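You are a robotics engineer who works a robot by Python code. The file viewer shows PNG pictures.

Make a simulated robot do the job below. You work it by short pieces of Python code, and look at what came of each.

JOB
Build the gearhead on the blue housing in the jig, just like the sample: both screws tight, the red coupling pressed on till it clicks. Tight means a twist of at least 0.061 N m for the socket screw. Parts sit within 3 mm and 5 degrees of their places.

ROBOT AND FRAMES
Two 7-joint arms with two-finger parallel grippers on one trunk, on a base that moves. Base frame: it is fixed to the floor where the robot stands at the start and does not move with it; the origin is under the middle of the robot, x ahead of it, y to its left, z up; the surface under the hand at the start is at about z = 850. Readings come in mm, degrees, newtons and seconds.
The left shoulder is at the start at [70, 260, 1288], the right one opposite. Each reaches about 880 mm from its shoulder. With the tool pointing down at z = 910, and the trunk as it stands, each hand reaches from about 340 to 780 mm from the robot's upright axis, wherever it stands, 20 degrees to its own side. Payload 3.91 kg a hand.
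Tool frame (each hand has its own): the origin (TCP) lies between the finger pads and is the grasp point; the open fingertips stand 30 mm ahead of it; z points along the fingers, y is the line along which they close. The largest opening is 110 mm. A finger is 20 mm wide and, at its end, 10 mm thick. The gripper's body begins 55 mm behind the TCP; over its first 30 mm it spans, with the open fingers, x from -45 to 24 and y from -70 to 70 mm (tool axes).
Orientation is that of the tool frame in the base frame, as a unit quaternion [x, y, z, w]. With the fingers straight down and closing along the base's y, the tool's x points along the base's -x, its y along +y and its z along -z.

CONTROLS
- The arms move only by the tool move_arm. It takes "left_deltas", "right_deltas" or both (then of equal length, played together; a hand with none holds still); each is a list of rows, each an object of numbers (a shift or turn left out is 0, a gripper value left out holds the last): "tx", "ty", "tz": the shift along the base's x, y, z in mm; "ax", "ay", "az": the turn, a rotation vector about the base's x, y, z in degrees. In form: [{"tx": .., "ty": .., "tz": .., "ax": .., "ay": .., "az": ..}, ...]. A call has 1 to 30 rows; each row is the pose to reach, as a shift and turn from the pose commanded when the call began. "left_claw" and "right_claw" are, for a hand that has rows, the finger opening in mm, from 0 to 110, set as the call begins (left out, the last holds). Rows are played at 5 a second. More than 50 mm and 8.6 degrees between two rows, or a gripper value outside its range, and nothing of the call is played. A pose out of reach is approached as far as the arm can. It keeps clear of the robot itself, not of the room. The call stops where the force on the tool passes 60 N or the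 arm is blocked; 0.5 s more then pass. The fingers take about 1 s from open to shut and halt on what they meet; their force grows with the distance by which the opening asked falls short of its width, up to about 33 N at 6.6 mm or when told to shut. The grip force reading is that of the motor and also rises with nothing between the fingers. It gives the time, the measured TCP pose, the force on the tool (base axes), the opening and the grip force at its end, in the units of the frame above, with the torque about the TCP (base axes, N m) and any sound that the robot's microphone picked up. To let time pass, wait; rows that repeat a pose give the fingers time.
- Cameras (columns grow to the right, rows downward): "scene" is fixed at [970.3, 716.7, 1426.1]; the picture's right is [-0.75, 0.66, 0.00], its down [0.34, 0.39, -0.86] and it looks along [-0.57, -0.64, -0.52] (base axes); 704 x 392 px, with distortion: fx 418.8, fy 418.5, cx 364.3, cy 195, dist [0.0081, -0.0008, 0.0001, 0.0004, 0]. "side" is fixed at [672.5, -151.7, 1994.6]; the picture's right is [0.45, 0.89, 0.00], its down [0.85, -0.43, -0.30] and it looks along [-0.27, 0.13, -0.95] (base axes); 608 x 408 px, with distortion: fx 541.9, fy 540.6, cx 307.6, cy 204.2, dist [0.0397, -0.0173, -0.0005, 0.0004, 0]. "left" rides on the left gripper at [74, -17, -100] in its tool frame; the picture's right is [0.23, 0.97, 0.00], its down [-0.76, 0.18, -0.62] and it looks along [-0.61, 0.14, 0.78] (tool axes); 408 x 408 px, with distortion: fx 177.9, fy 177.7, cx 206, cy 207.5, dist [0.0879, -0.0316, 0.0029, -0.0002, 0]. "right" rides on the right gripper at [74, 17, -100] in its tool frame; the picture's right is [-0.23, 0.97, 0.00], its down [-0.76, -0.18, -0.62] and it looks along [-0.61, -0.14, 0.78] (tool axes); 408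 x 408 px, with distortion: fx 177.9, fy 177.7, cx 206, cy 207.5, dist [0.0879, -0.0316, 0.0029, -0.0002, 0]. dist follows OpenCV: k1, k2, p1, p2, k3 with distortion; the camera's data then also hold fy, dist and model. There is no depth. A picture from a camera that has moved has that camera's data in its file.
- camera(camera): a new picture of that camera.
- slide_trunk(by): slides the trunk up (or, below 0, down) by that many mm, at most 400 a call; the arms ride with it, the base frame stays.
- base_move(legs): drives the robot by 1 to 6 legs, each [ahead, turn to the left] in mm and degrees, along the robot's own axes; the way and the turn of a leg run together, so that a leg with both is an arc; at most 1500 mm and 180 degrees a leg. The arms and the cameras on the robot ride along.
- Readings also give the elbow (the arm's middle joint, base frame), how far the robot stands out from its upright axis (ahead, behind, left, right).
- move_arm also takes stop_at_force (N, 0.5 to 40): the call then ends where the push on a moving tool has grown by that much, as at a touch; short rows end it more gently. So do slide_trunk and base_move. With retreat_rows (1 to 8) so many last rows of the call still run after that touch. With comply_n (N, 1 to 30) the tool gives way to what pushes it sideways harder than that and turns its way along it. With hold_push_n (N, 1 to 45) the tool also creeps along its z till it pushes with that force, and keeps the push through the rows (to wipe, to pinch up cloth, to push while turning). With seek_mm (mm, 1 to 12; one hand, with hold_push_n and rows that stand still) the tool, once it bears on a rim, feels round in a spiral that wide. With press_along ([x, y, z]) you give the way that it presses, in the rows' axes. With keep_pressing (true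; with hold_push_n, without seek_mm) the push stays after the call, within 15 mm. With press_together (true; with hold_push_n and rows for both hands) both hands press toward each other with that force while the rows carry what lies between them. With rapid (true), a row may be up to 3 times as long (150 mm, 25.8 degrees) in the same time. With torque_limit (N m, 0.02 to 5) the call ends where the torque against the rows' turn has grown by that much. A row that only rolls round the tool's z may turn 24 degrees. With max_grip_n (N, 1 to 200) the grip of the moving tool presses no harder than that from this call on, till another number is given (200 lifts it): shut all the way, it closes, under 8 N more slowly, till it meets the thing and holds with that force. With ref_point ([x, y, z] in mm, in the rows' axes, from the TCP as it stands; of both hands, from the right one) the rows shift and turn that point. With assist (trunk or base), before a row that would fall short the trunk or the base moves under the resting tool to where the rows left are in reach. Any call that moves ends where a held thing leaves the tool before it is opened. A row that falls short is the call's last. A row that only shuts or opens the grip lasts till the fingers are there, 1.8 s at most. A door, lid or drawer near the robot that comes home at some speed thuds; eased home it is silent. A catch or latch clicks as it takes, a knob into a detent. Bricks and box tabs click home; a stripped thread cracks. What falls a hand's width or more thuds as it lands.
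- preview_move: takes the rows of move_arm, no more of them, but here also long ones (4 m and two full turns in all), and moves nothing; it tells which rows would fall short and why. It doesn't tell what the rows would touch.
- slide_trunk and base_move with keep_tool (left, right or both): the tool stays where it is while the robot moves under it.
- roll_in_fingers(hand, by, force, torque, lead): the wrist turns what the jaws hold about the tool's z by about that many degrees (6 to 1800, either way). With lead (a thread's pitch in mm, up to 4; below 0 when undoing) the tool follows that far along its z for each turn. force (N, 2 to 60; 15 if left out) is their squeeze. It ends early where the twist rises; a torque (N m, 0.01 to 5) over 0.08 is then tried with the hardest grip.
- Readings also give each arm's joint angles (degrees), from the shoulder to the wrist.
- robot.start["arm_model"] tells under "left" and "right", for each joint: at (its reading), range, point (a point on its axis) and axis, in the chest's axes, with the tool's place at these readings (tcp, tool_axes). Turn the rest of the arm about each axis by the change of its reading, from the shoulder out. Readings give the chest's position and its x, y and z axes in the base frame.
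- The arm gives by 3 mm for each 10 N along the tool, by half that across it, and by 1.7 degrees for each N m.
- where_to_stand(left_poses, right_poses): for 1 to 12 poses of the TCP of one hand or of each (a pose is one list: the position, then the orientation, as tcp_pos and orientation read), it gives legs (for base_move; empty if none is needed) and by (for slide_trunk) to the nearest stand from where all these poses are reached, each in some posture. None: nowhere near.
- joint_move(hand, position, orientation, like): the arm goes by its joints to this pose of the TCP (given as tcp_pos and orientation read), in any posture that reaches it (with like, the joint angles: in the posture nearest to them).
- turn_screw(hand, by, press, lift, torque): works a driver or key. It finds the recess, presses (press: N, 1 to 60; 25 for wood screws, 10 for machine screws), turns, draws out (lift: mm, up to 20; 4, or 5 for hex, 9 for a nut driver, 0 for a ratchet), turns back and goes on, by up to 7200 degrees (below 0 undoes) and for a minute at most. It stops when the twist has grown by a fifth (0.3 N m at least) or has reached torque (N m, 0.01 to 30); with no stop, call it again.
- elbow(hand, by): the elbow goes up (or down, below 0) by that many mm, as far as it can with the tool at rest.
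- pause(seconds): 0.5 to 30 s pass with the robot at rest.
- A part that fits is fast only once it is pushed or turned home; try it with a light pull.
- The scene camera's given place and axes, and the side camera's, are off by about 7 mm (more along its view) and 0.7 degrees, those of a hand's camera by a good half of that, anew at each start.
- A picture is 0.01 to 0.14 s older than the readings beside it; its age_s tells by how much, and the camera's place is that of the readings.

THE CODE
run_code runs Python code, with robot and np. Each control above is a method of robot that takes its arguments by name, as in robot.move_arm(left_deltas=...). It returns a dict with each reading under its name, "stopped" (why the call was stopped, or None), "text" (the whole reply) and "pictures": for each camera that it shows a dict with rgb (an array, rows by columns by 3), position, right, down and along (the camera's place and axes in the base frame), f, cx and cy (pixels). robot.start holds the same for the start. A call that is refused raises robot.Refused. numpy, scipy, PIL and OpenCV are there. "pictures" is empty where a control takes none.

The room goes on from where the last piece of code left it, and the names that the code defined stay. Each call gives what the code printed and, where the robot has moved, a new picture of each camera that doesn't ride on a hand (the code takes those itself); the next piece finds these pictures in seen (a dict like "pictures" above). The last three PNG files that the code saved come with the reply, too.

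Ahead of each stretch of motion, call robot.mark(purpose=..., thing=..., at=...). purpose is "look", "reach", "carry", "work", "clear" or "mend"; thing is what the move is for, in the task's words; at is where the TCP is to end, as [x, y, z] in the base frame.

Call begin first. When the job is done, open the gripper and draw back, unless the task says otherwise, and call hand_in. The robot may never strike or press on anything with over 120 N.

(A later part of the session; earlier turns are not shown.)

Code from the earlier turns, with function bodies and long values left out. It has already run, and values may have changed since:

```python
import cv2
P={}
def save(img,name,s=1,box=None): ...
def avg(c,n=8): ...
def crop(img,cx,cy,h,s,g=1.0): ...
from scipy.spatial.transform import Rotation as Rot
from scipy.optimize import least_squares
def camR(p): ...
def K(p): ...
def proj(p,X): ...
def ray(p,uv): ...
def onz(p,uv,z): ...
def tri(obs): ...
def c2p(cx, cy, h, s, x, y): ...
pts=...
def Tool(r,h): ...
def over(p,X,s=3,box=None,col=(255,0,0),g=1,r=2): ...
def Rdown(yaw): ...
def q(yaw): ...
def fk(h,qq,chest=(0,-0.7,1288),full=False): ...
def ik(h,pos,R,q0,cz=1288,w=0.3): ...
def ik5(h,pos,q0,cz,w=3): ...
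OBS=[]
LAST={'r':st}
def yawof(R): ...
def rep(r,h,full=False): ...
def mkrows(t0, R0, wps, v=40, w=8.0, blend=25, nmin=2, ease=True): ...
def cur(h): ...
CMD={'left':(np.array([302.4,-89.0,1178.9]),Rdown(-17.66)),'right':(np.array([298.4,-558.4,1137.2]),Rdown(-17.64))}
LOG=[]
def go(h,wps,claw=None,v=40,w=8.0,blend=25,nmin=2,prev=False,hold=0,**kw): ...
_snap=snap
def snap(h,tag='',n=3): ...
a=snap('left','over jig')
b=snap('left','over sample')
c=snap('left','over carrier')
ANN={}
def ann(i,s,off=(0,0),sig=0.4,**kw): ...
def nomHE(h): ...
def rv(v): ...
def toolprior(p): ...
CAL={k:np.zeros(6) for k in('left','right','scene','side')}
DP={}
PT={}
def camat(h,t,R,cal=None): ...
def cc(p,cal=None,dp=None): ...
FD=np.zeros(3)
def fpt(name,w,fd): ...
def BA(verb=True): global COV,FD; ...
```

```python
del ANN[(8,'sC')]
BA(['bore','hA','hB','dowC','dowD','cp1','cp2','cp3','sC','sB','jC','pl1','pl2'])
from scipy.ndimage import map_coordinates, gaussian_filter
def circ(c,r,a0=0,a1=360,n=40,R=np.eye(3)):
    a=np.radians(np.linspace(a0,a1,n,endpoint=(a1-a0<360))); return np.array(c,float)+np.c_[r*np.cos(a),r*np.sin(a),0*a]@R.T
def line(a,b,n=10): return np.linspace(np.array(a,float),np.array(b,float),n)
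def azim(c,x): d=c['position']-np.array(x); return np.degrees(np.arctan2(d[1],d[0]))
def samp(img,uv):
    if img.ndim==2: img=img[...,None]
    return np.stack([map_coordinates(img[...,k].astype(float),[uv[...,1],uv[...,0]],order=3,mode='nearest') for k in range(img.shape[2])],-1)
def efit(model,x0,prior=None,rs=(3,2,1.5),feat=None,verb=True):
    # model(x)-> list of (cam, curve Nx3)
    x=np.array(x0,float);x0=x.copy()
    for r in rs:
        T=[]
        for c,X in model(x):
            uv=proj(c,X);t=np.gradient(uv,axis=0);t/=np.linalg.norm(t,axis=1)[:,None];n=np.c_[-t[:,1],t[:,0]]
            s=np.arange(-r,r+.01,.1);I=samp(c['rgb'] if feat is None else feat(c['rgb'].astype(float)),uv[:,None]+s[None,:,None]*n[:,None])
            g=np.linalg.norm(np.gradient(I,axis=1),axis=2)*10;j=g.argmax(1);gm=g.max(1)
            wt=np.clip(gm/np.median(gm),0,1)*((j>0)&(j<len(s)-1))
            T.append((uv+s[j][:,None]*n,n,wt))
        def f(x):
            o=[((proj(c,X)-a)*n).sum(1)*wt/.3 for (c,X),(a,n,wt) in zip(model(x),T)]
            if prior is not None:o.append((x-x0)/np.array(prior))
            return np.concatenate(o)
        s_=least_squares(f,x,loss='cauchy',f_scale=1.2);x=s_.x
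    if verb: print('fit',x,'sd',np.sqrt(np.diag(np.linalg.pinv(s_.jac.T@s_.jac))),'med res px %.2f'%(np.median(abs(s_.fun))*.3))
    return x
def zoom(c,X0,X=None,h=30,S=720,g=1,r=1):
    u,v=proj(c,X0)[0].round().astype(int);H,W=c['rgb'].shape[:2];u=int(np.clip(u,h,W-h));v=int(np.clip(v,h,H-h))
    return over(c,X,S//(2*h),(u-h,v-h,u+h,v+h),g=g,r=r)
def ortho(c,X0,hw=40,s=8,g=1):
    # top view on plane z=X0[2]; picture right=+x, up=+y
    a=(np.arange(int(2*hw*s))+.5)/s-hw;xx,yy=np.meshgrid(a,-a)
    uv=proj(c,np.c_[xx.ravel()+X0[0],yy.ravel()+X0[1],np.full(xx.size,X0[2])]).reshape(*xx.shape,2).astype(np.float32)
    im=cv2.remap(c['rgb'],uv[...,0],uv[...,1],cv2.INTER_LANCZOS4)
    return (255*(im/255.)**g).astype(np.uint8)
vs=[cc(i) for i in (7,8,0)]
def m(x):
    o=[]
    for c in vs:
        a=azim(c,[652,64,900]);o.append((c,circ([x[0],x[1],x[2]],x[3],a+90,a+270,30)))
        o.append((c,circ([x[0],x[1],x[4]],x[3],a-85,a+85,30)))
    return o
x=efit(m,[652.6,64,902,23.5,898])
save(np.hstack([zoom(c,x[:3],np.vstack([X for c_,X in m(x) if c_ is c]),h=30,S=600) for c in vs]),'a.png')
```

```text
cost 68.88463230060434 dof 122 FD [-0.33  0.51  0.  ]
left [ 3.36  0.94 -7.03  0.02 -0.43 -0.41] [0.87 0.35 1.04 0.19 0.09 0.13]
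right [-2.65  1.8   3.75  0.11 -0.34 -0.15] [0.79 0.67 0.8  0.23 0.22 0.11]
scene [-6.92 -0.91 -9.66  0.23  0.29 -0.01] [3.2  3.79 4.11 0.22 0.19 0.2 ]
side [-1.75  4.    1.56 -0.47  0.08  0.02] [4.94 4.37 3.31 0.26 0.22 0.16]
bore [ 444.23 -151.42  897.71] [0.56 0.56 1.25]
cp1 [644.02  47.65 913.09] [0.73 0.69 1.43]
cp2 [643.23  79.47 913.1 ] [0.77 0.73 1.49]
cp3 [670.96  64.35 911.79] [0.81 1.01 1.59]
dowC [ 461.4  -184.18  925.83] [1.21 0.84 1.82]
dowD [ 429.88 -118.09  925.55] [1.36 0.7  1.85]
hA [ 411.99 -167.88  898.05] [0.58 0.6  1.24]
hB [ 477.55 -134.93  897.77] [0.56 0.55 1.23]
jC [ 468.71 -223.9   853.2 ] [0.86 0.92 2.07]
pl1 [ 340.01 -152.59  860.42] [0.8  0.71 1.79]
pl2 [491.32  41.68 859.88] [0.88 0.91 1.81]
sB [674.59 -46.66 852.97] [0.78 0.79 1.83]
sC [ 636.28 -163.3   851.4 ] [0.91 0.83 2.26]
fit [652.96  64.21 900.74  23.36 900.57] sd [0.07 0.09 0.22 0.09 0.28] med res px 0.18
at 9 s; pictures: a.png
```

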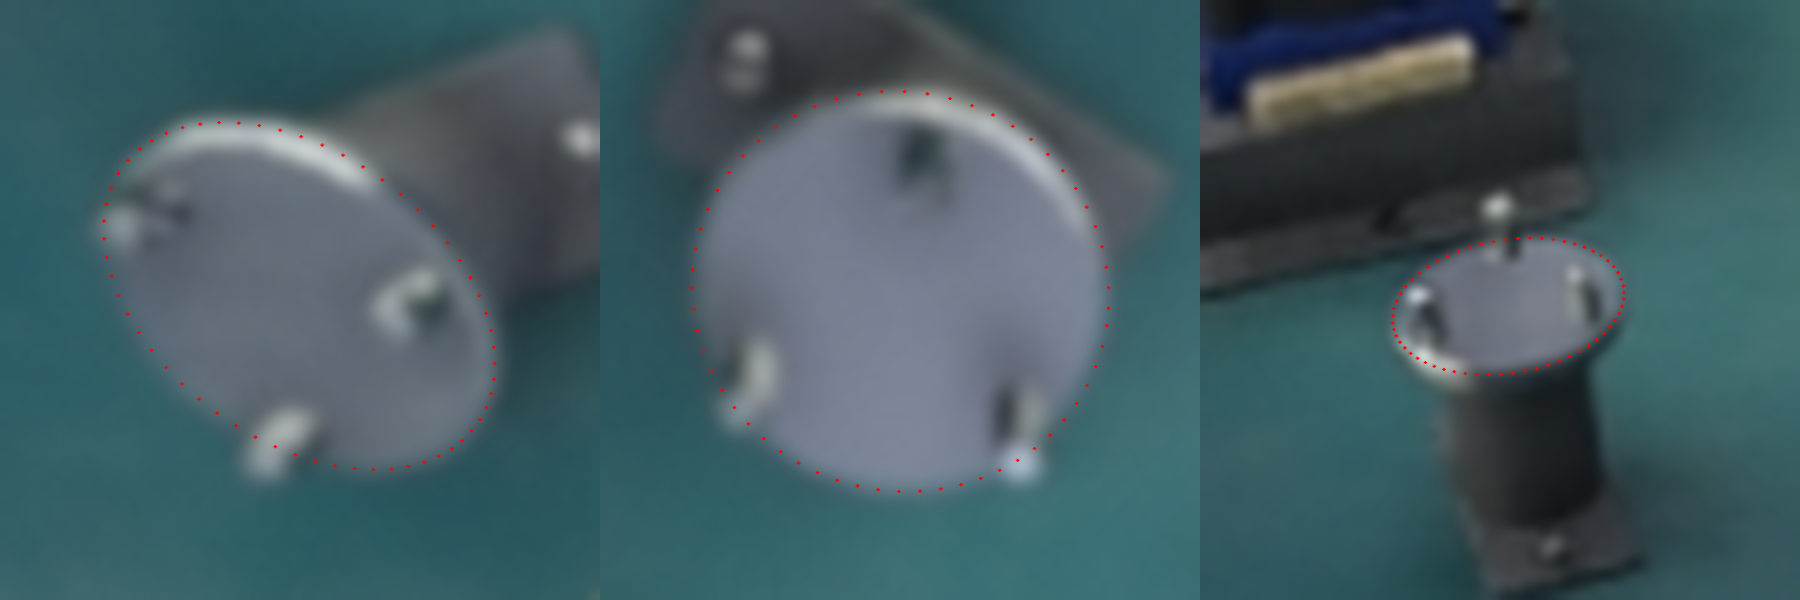

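```python
CMD['left']=(CMD['left'][0]+[0.5,1.2,0.3],CMD['left'][1])
robot.mark(purpose='reach',thing='planet carrier',at=[652.8,64.1,926])
go('left',[([652.8,64.1,926],Rdown(181))],claw=58,v=25); a=snap('left','carrier pregrasp')
c=cc(a)
vs=[cc(i) for i in (7,8)]+[c]
x=efit(m,[652.9,64.1,901.5,23.2,898.5])
F=[c['tcp']+c['R']@fpt(n,c['w'],FD) for n in('f_pp','f_pm','f_mp','f_mm')]
save(np.hstack([zoom(c,x[:3],np.vstack([X for c_,X in m(x) if c_ is c]+F),h=50,S=800),zoom(c,x[:3],h=50,S=800)]),'a.png')
print(c['tcp'])
```

```text
left t=10.4 [653.4  62.5 925.2] yaw 181.3 tilt [0. 0.] F [-1.0, 0.4, -0.6] T [-0.01, 0.01, 0.0] w 58.3 gf 0.1 stop None
    left joints allow a turn about the tool's z of: [160.0, -200.0]
    meas-cmd [ 0.6 -1.6 -0.8]
fit [652.85  64.36 900.89  23.21 900.14] sd [0.08 0.08 0.22 0.09 0.34] med res px 0.19
[652.32  62.4  925.36]
at 10 s; pictures: scene, side, a.png
```

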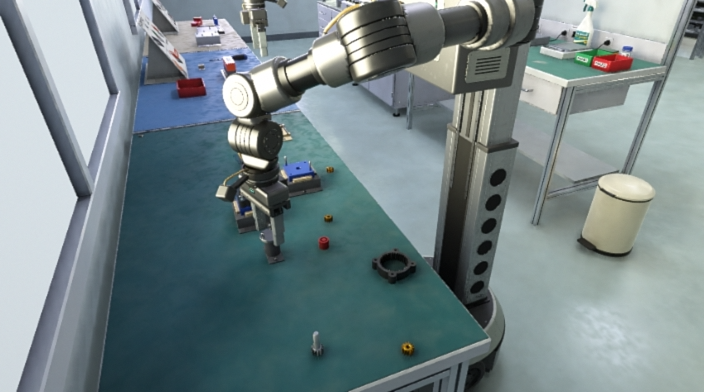

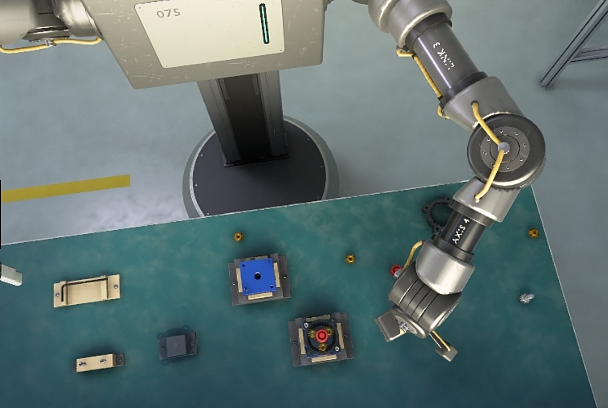

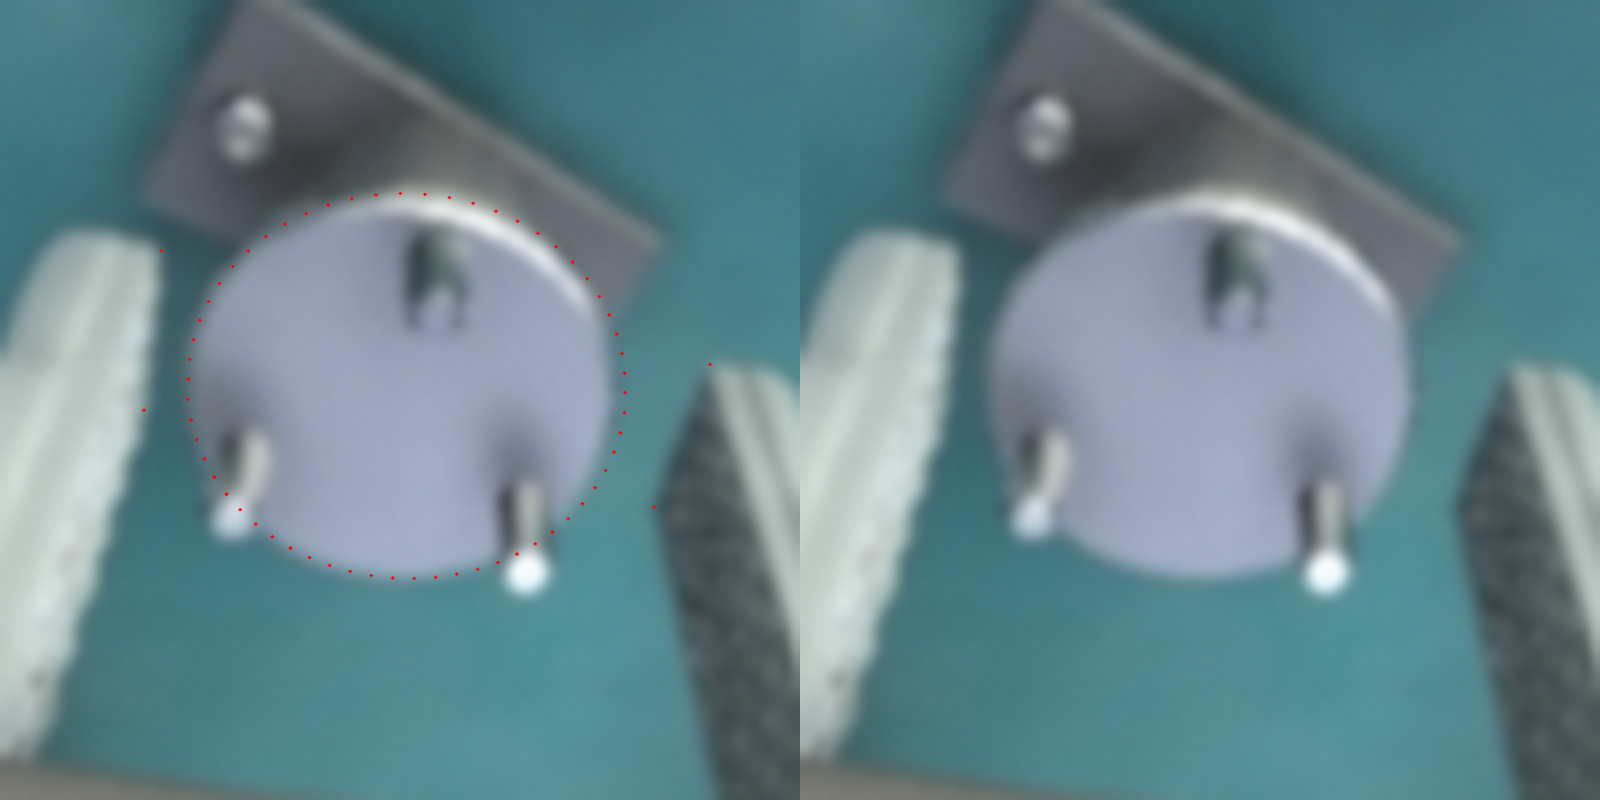

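```python
def zoff(c,X0,h):
    u,v=proj(c,X0)[0].round().astype(int);H,W=c['rgb'].shape[:2];return int(np.clip(u,h,W-h))-h,int(np.clip(v,h,H-h))-h
ann(9,8,zoff(c,x[:3],50),cp1=(527,572),cp2=(231,519),cp3=(437,313),stA=(668,241,.5),f_pp=(712,365),f_mp=(654,508),f_pm=(160,250))
ann(8,4,stA=(903,589,.5));ann(7,4,stA=(471,478,.5))
BA(['bore','cp1','cp2','cp3','stA'])
vs=[cc(i) for i in (7,8,9)]
def m(x):
    o=[]
    for c in vs:
        a=azim(c,[652,64,900]);o.append((c,circ([x[0],x[1],x[2]],x[3],a+80,a+280,40)))
    return o
x=efit(m,[652.9,64.1,901.5,23.])
c=cc(9);print(c['tcp'],DP[9],c['R'].T@(x[:3]-c['tcp']))
```

```text
cost 76.605612525915 dof 137 FD [-0.31  0.6   0.01]
left [ 3.6   0.9  -7.11  0.08 -0.43 -0.34] [0.82 0.32 0.98 0.17 0.09 0.12]
right [-2.44  1.86  3.6   0.16 -0.34 -0.16] [0.76 0.64 0.73 0.23 0.22 0.1 ]
scene [-8.06 -0.36 -9.26  0.24  0.35  0.06] [3.09 3.54 4.03 0.21 0.19 0.2 ]
side [-2.14  3.53  2.1  -0.47  0.06  0.1 ] [4.96 4.33 3.18 0.26 0.21 0.15]
bore [ 444.35 -151.4   897.9 ] [0.54 0.55 1.18]
cp1 [643.76  48.36 913.32] [0.66 0.46 1.15]
cp2 [643.04  79.82 913.45] [0.69 0.46 1.19]
cp3 [670.38  64.9  912.62] [0.64 0.47 1.19]
stA [657.71  29.53 852.63] [0.65 0.54 1.44]
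fit [652.8   65.11 901.1   23.03] sd [0.1  0.12 0.32 0.16] med res px 0.21
[652.48  61.94 925.33] [ 0.16 -0.46 -0.04 -0.01  0.01 -0.  ] [ 0.37 -3.15 24.22]
at 10 s; pictures: none, as the robot has not moved
```

```python
def rel(h,d,dyaw=0,**kw):
    t,R=CMD[h]; return go(h,[(t+np.array(d,float),rv([0,0,dyaw])@R)],**kw)
rel('left',[0.3,3.0,0.5],claw=0,nmin=1,hold=6,max_grip_n=25); a=snap('left','carrier gripped')
def tc(p): # camera in tool frame flipped so that z is up: x=-tool x, y=tool y, origin TCP
    if isinstance(p,int): p=OBS[p]
    q_=dict(p);q_.update(camat(p['cam'],np.zeros(3),Rdown(0)));return q_
vs=[tc(a)]
def m(x): return [(vs[0],circ(x[:3],x[3],190+80,190+280,40))]
x=efit(m,[0,0,-24.5,23.],prior=[9,9,1,.1])
save(zoom(vs[0],x[:3],m(x)[0][1],h=50,S=800),'a.png');print(cc(a)['tcp'])
```

```text
left t=12.1 [654.   65.2 927.4] yaw 181.3 tilt [ 0.   -0.23] F [-0.3, -2.8, -0.9] T [-0.08, 0.03, 0.01] w 45.1 gf 22.9 stop None
    left_mean force: [-0.14, -2.27, 0.16] | right_mean force: [-0.16, -0.08, 0.17] | left joints allow a turn about the tool's z of: [160.0, -200.0]
    meas-cmd [ 0.9 -1.9  0.9]
fit [  2.17  -0.26 -27.73  22.98] sd [0.69 0.19 0.96 0.11] med res px 0.09
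[653.31  65.15 926.82]
at 12 s; pictures: scene, side, a.png
```

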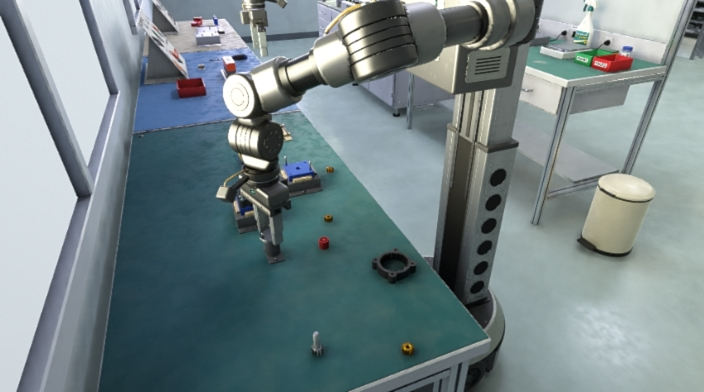

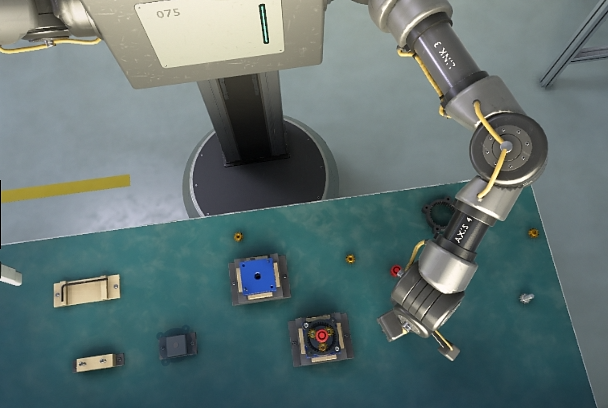

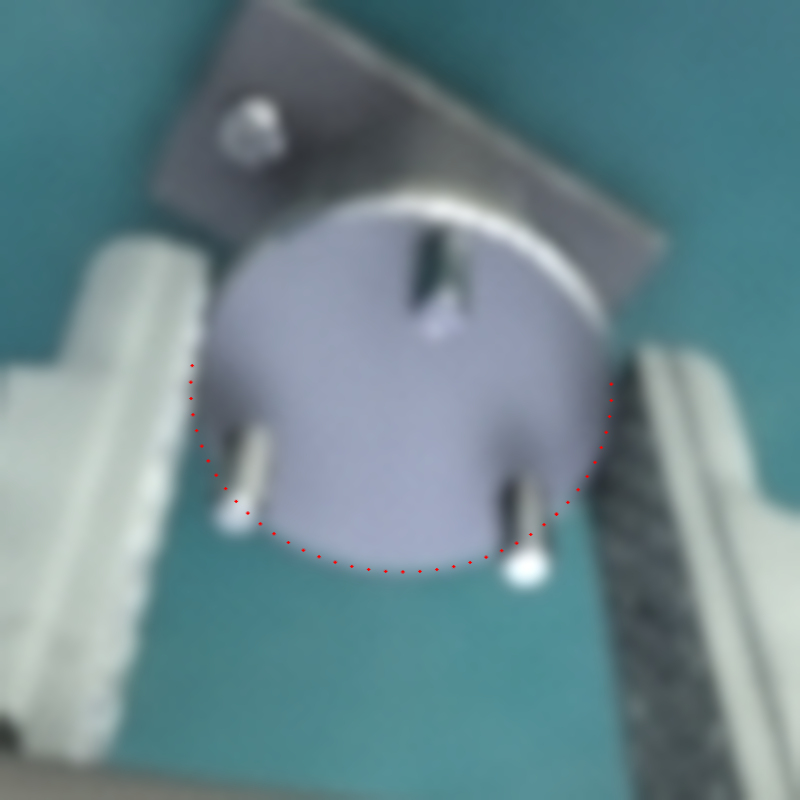

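```python
robot.mark(purpose='carry',thing='planet carrier',at=[444.4,-151.4,929])
rel('left',[0,-0.5,68],v=15); a=snap('left','carrier lifted'); s=snap('scene','carrier lifted')
c=cc(a);T=c['tcp']
save(np.hstack([zoom(tc(a),[0,0,-26],h=50,S=800),zoom(cc(s),T-[0,0,50],[T-[0,0,z] for z in (30,40,50,60,70,80)],h=40,S=800,g=.7)]),'a.png');print(T)
```

```text
left t=13.8 [653.9  67.4 994.3] yaw 181.1 tilt [ 0.23 -0.11] F [-0.1, -0.4, -0.4] T [0.0, 0.0, 0.05] w 26.6 gf 0.1 stop stopped in row 6 (left hand): the held thing left the tool; the commanded pose is now the measured one
    left joints allow a turn about the tool's z of: [160.0, -190.0] | stopped in row 6 (left hand): the held thing left the tool; the commanded pose is now the measured one
    meas-cmd [ 0.8  0.8 -0.2]
    !!! CMD may need resync
[652.96  66.92 994.86]
at 14 s; pictures: scene, side, a.png
```

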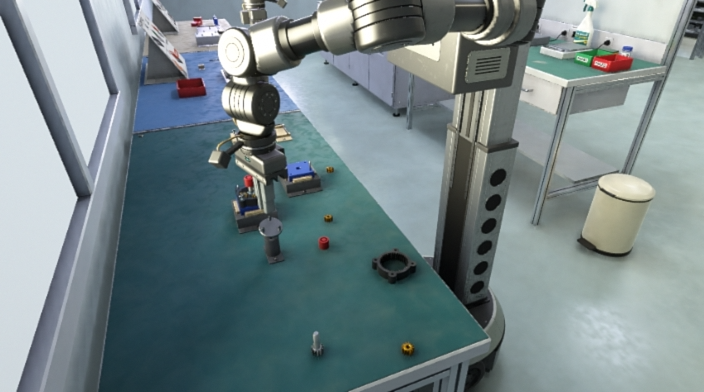

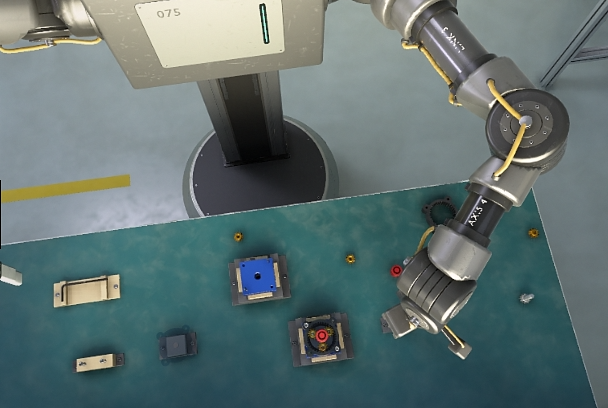

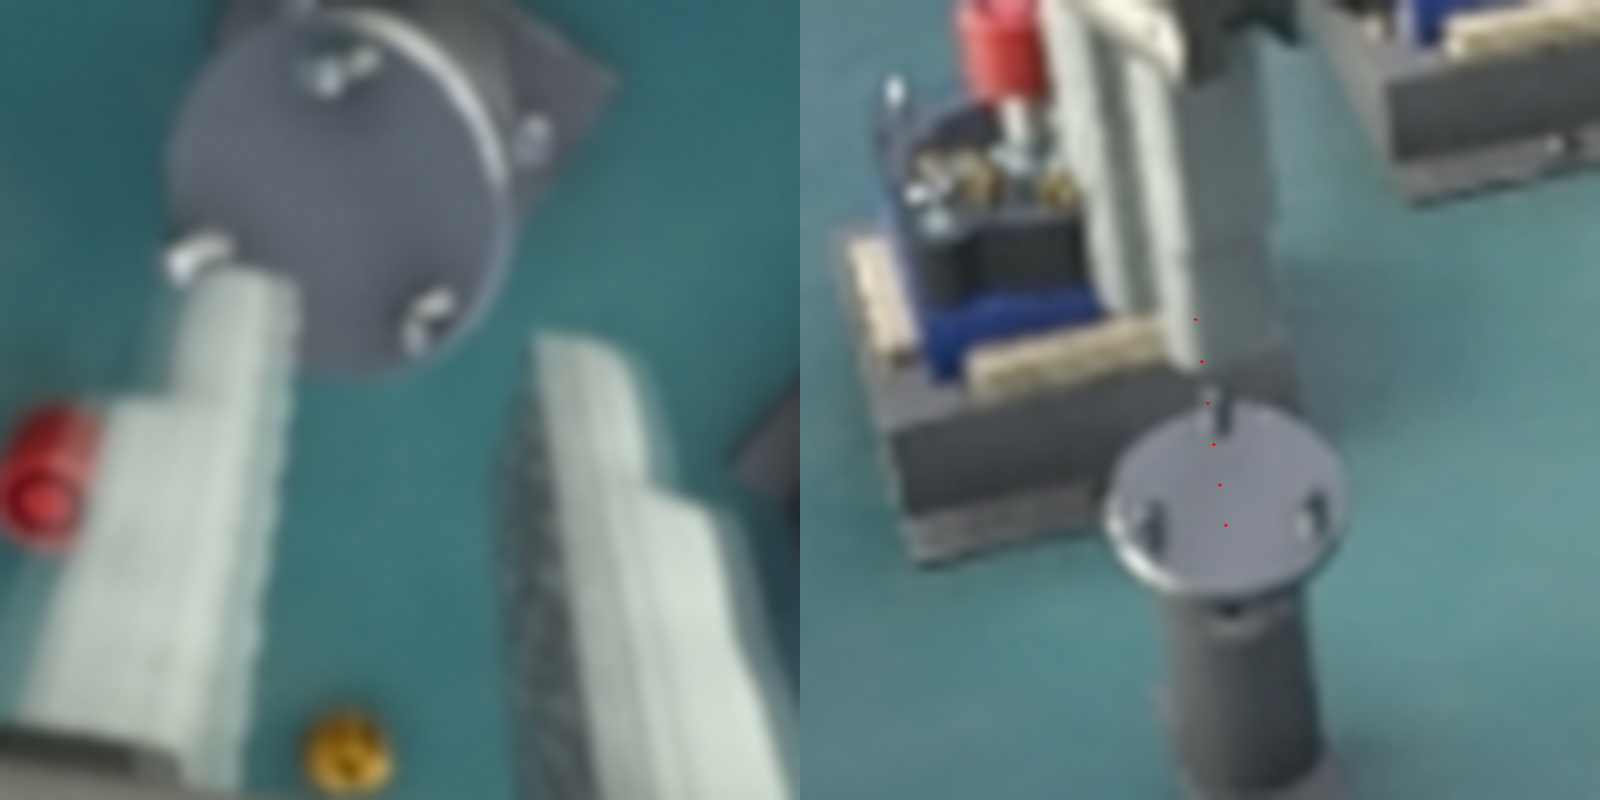

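```python
a=snap('left','carrier stuck'); s=snap('scene','carrier stuck')
save(np.hstack([zoom(cc(a),[653,65,915],h=50,S=800),zoom(cc(s),[653,65,905],h=25,S=800,g=.6)]),'a.png')
print(a['position'],OBS[11]['position'],a['i'],s['i'],a['sd'])
```

```text
[ 726.2   85.3 1095.6] [ 725.9   85.2 1095.8] 13 14 4.489971637422077
at 14 s; pictures: a.png
```

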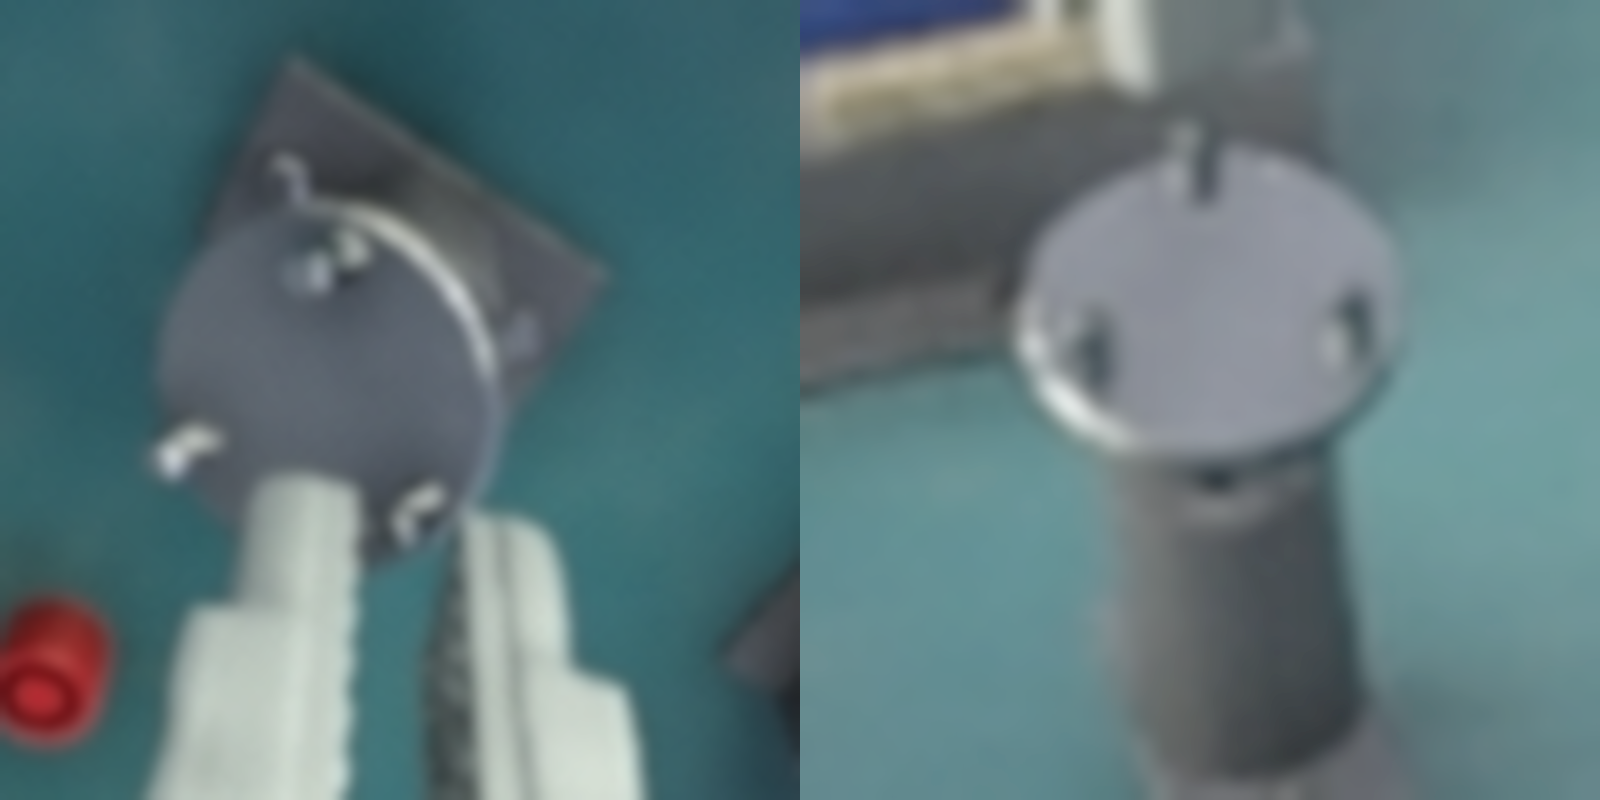

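```python
ca,cs=cc(13),cc(14)
oa=np.array(zoff(ca,[653,65,915],50));os_=np.array(zoff(cs,[653,65,905],25))
A=np.array([(303,272),(172,458),(405,525)])/8+oa-.44; B=np.array([(1076,325),(1355,300),(1185,132)])/16+os_-.47
def pins(x,h=12): return x[:3]+circ([0,0,h],18,0,360,3)@(rv([x[3],x[4],0])@rv([0,0,x[5]])).T
s_=least_squares(lambda x:np.r_[(proj(ca,pins(x))-A).ravel(),(proj(cs,pins(x))-B).ravel()],[653,70,925,0,0,0]);print(s_.x,s_.fun)
def m(x):
    R=rv([x[3],x[4],0]);o=[]
    for c in (ca,cs):
        d=R.T@(c['position']-x[:3]);a=np.degrees(np.arctan2(d[1],d[0]))
        o.append((c,circ(x[:3],23,a+70,a+290,40,R)))
    o.append((cs,circ(x[:3],23,a-10,a+70,20,R)))
    return o
x=efit(m,s_.x[:5]);n=rv([x[3],x[4],0])[:,2];print(n,[x[:3]-n*L for L in (25,30,35,40)])
save(np.hstack([zoom(ca,[653,65,915],np.vstack([m(x)[0][1],pins(np.r_[x,s_.x[5]])]),h=50,S=800),zoom(cs,[653,65,905],np.vstack([m(x)[1][1],pins(np.r_[x,s_.x[5]]),circ([652.8,65,897],13),circ([652.8,65,853],13)]),h=25,S=800,g=.6)]),'a.png')
```

```text
[590.16  78.89 851.01 -11.31  15.06   3.16] [ -5.    24.14  -1.31  15.97 -10.75  12.27 -17.56  18.29 -20.74  16.18 -19.2   18.62]
fit [585.79  77.94 845.49 -19.74  11.67] sd [0.31 0.32 0.46 1.71 2.63] med res px 0.13
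[0.2  0.34 0.92] [array([580.83,  69.56, 822.47]), array([579.84,  67.88, 817.86]), array([578.85,  66.2 , 813.26]), array([577.85,  64.52, 808.65])]
at 14 s; pictures: a.png
```

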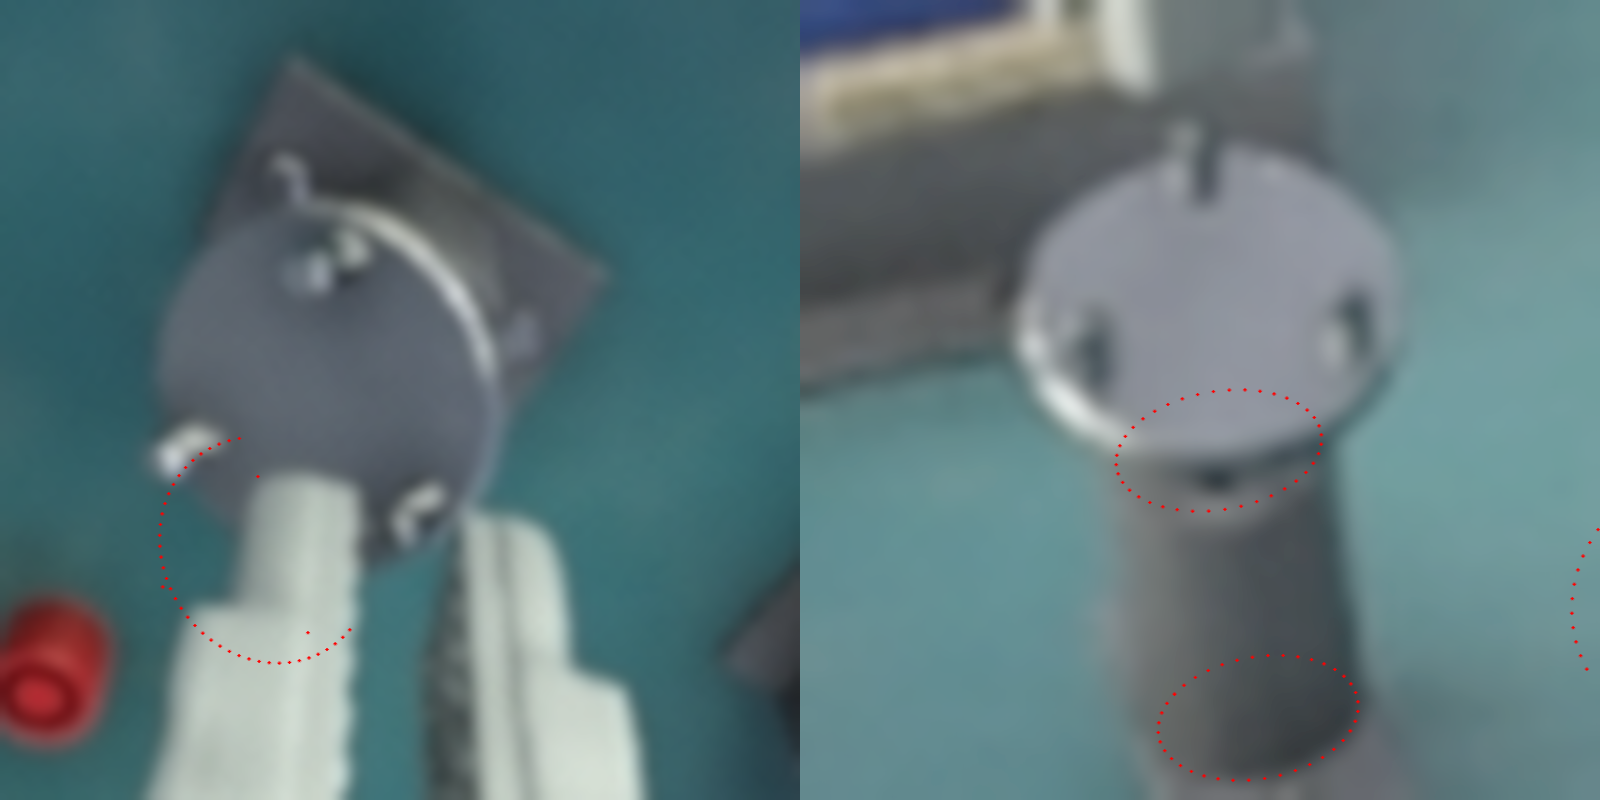

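```python
B=B-[50,0]
s_=least_squares(lambda x:np.r_[(proj(ca,pins(x))-A).ravel(),(proj(cs,pins(x))-B).ravel()],[653,70,925,0,0,0]);print(s_.x,s_.fun)
x=efit(m,s_.x[:5]);n=rv([x[3],x[4],0])[:,2];print(n,[x[:3]-n*L for L in (25,30,35,40)])
save(np.hstack([zoom(ca,[653,65,915],np.vstack([m(x)[0][1],pins(np.r_[x,s_.x[5]])]),h=50,S=800),zoom(cs,[653,65,905],np.vstack([m(x)[1][1],pins(np.r_[x,s_.x[5]]),circ([652.8,65,897],13),circ([652.8,65,853],13)]),h=25,S=800,g=.6)]),'a.png')
```

```text
[656.97  76.04 927.73 -20.91   0.13   6.98] [ 0.22 -0.51  0.24  0.04 -0.22 -0.2   1.04 -0.64 -0.33 -0.37  0.49  0.06]
fit [656.84  76.52 928.35 -17.81  12.29] sd [0.14 0.22 0.26 1.11 1.1 ] med res px 0.13
[0.21 0.3  0.93] [array([651.6 ,  68.94, 905.11]), array([650.55,  67.42, 900.47]), array([649.51,  65.9 , 895.82]), array([648.46,  64.38, 891.17])]
at 14 s; pictures: a.png
```

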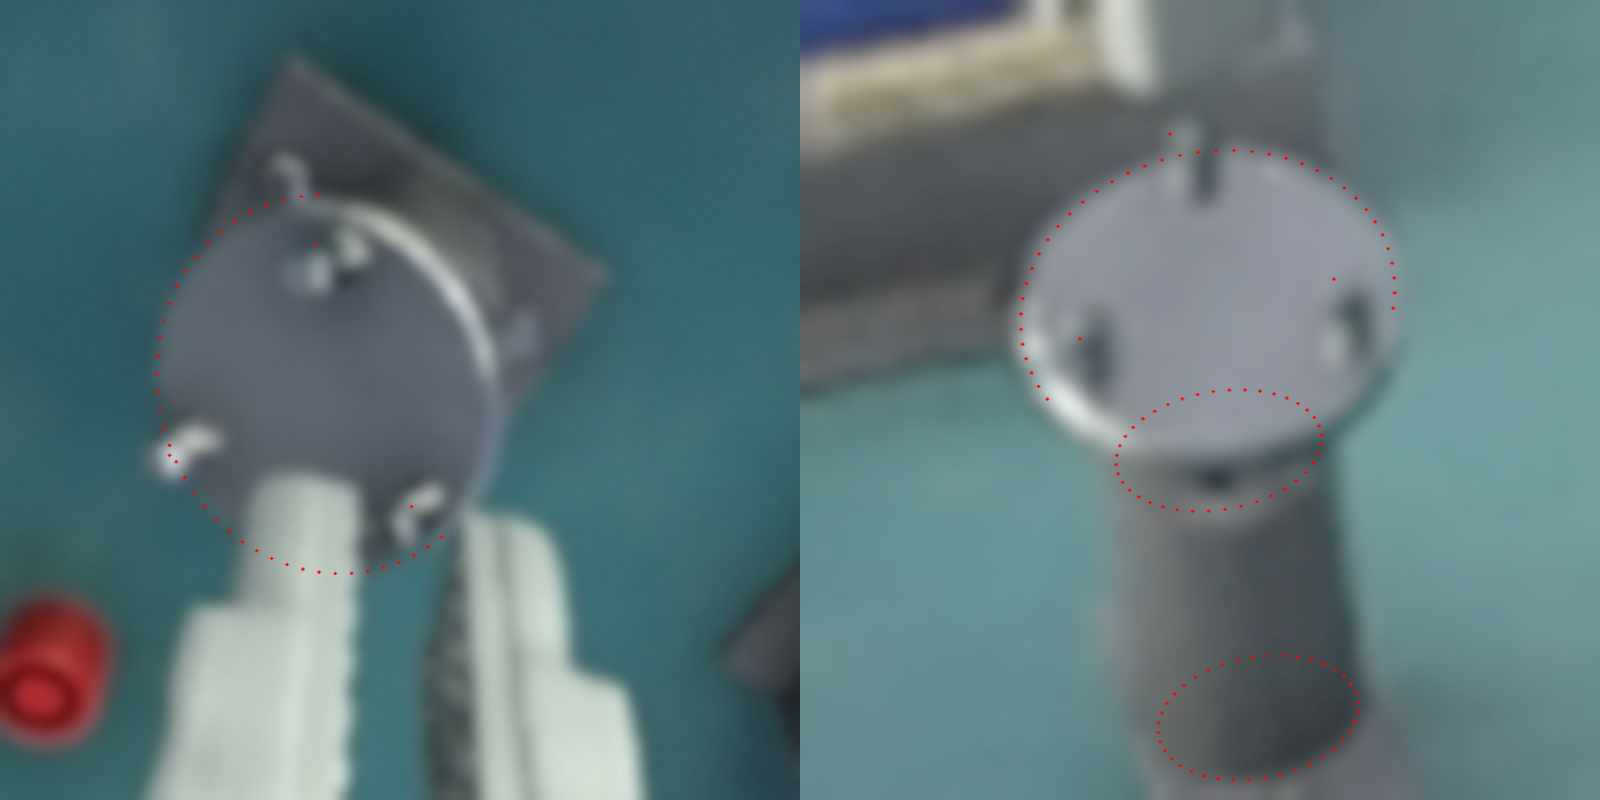

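```python
def tiltR(n):
    n=np.array(n,float);n/=np.linalg.norm(n);ax=np.cross([0,0,1.],n);s=np.linalg.norm(ax)
    return np.eye(3) if s<1e-9 else rv(ax/s*np.degrees(np.arcsin(s)))
CMD['left']=(np.array([653.2,66.9,994.8]),Rdown(181.1))
C0=np.array([656.9,76.3,928]);n=np.array([.12,.33,.936]);n/=np.linalg.norm(n)
robot.mark(purpose='mend',thing='planet carrier',at=list(C0+20*n))
go('left',[(C0+n*52,tiltR(n)@Rdown(181))],claw=64,v=20,w=5,max_grip_n=200)
go('left',[(C0+n*33,None)],v=12)
a=snap('left','regrasp');s=snap('scene','regrasp');cb=cc(a)
def m(x):
    R=rv([x[3],x[4],0]);o=[]
    for c in (ca,cs,cb):
        d=R.T@(c['position']-x[:3]);a=np.degrees(np.arctan2(d[1],d[0]))
        o.append((c,circ(x[:3],23,a+70,a+290,40,R)))
    return o
x=efit(m,np.r_[C0,-19.3,7]);print(cb['R'].T@(x[:3]-cb['tcp']))
save(np.hstack([zoom(cb,C0,np.vstack([m(x)[2][1],pins(np.r_[x,s_.x[5]])]),h=50,S=800),zoom(cc(s),[653,65,905],m(x)[1][1],h=25,S=800,g=.6)]),'a.png')
```

```text
left t=16.2 [663.7  93.8 978.5] yaw 179.8 tilt [ -7.04 -18.89] F [-0.9, -0.7, -0.3] T [0.01, 0.02, 0.05] w 64.0 gf 0.1 stop None
    left joints allow a turn about the tool's z of: [160.0, -210.0]
    meas-cmd [0.56 0.33 1.81]
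left t=17.2 [660.2  87.  959.1] yaw 179.8 tilt [ -7.04 -18.89] F [0.0, -0.4, 0.5] T [0.01, 0.03, 0.01] w 64.0 gf 0.0 stop None
    left joints allow a turn about the tool's z of: [160.0, -210.0]
    meas-cmd [-0.66 -0.19  0.2 ]
fit [656.85  75.64 928.96 -13.4   10.08] sd [0.19 0.12 0.42 1.31 1.16] med res px 0.17
[ 1.13 -0.14 32.82]
at 17 s; pictures: scene, side, a.png
```

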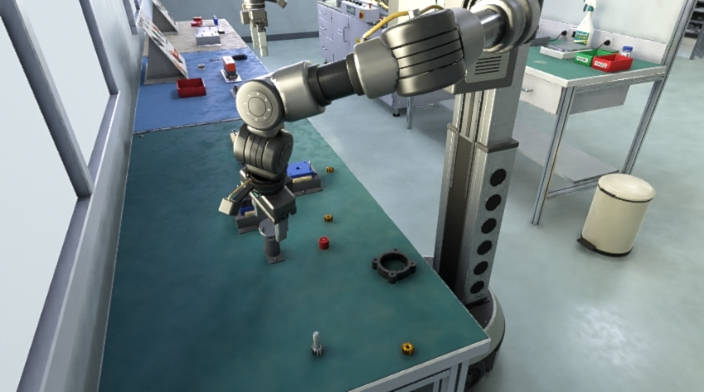

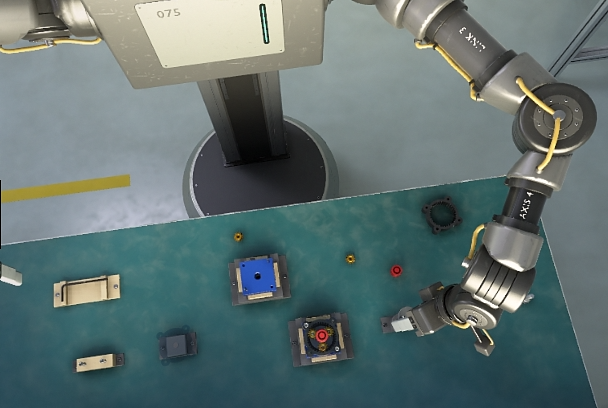

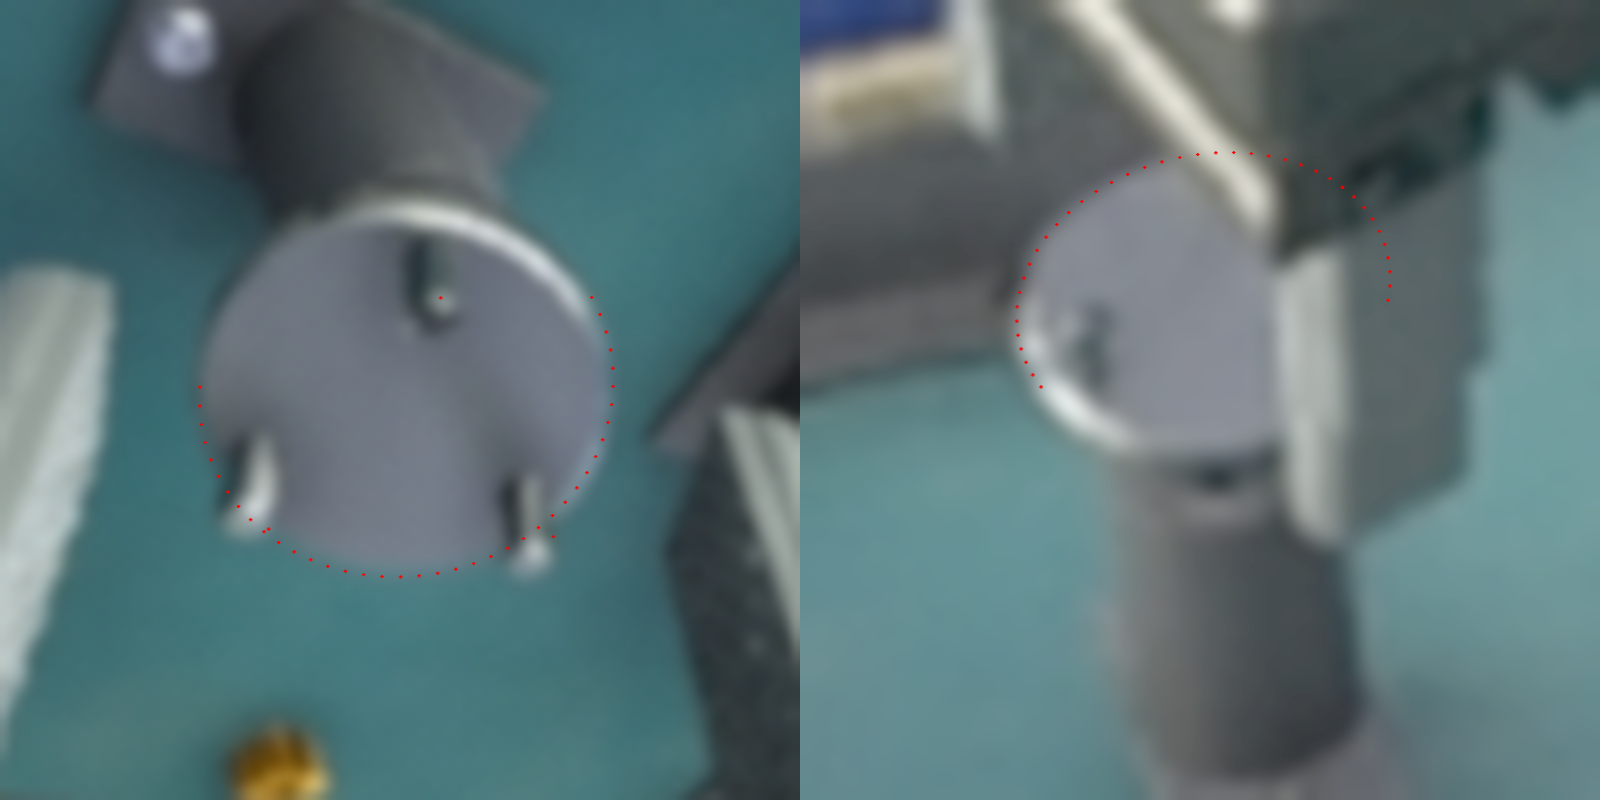

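```python
go('left',[(C0+n*20.5+[0.7,0,0],None)],v=8,claw=54)
rel('left',[0,0,0],claw=0,nmin=1,hold=3,max_grip_n=33)
a=snap('left','regripped');s=snap('scene','regripped');cb=cc(a)
save(np.hstack([zoom(cb,C0,h=50,S=800),zoom(cc(s),[653,65,905],m(x)[1][1],h=25,S=800,g=.6)]),'a.png')
```

```text
left t=18.2 [660.7  82.8 947.2] yaw 179.8 tilt [ -7.04 -18.89] F [0.2, -0.3, -0.2] T [-0.03, 0.01, -0.01] w 54.1 gf 0.1 stop None
    left joints allow a turn about the tool's z of: [160.0, -210.0]
    meas-cmd [ 0.64 -0.27  0.01]
left t=19.6 [661.1  82.7 947.7] yaw 179.7 tilt [ -6.95 -18.78] F [0.3, 0.4, -0.5] T [0.03, -0.01, 0.01] w 44.4 gf 33.0 stop None
    left_mean force: [-0.21, 0.02, 0.02] | right_mean force: [0.1, 0.15, -0.1] | left joints allow a turn about the tool's z of: [160.0, -210.0]
    meas-cmd [ 1.04 -0.37  0.51]
at 20 s; pictures: scene, side, a.png
```

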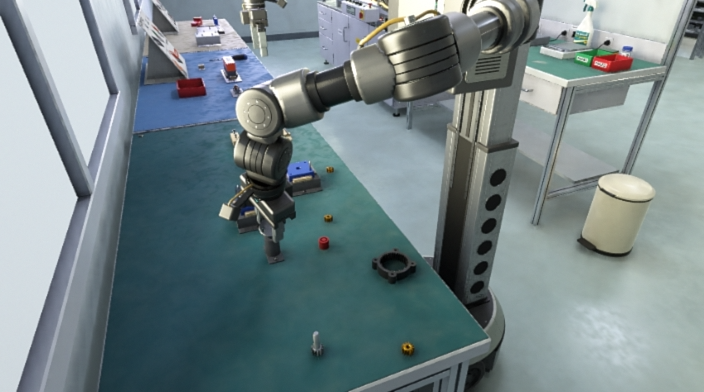

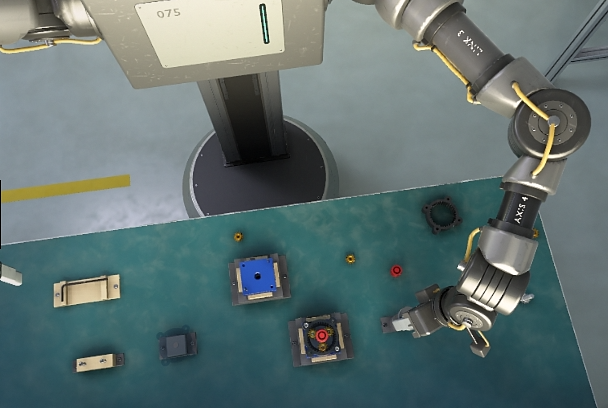

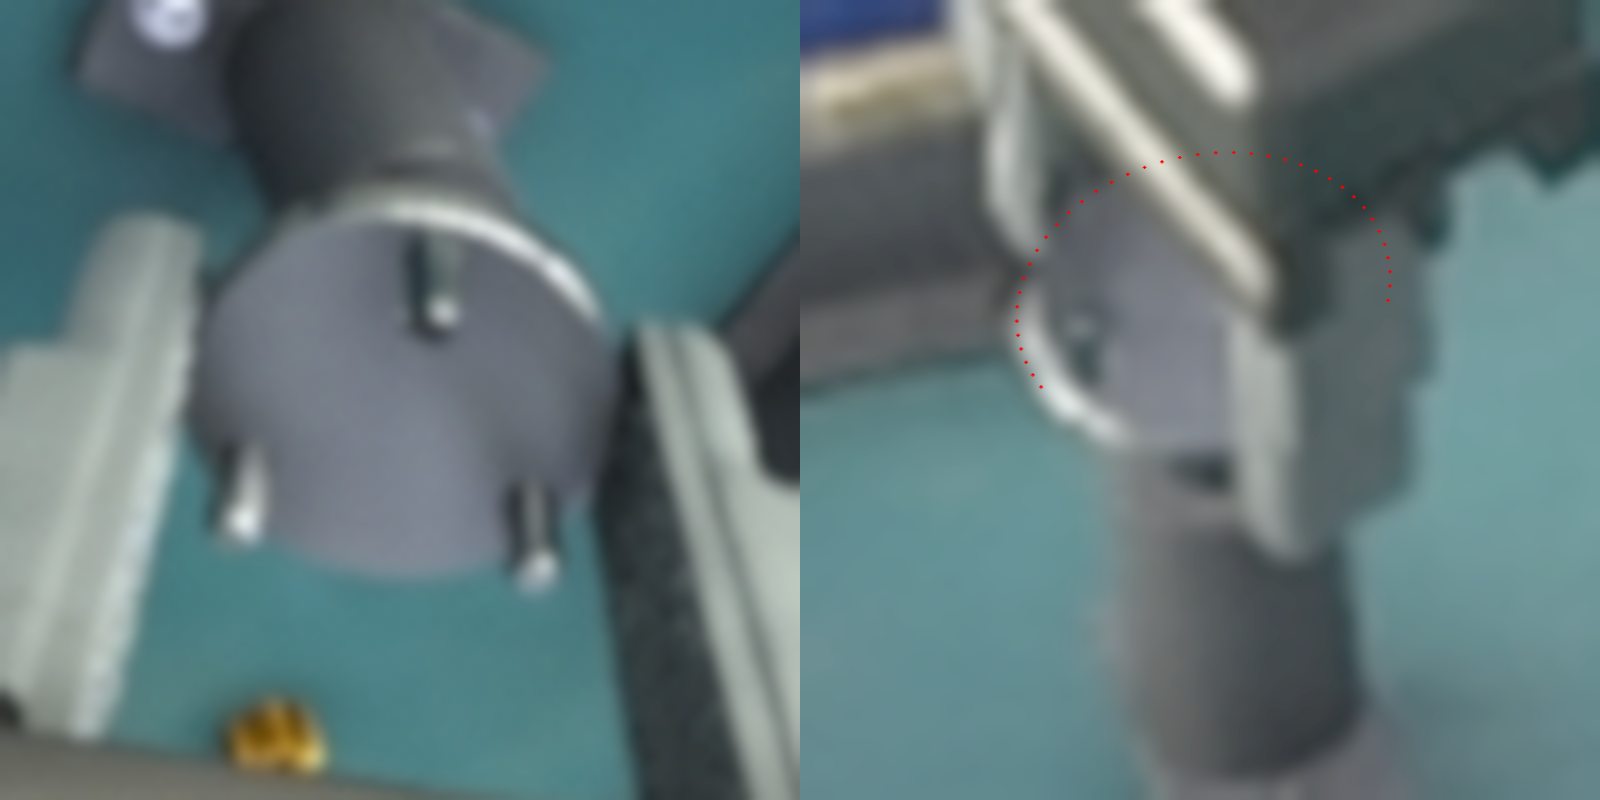

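```python
robot.mark(purpose='carry',thing='planet carrier',at=[444.4,-151.4,930])
d=(n+[0,0,1])/2
r=rel('left',d*20,v=4,stop_at_force=6)
if not r['stopped'] and r['left_grip_width']>40:
    go('left',[([645,75,1000],None),([540,-10,1005],Rdown(172))],v=35,w=4)
a=snap('left','carry');s=snap('scene','carry');cb=cc(a);T=cb['tcp']
save(np.hstack([zoom(tc(a),[0,0,-21],h=50,S=800),zoom(cc(s),T-[0,0,35],[T-[0,0,z] for z in (20,30,40,50,60,70)],h=25,S=800,g=.7)]),'a.png');print(T)
```

```text
left t=21.4 [662.9  84.3 967.3] yaw 179.7 tilt [ -6.95 -18.99] F [-0.1, -0.7, -1.0] T [0.03, -0.03, 0.0] w 44.4 gf 32.9 stop None
    left joints allow a turn about the tool's z of: [160.0, -210.0]
    meas-cmd [ 1.64 -2.07  0.74]
left t=23.5 [ 539.8   -7.8 1005.2] yaw 172.0 tilt [-0.14 -0.33] F [-0.8, 0.0, -0.2] T [-0.03, -0.01, 0.03] w 44.4 gf 32.8 stop None
    left joints allow a turn about the tool's z of: [180.0, -170.0]
    meas-cmd [-0.2  2.2  0.2]
[ 539.83   -8.08 1004.58]
at 24 s; pictures: scene, side, a.png
```

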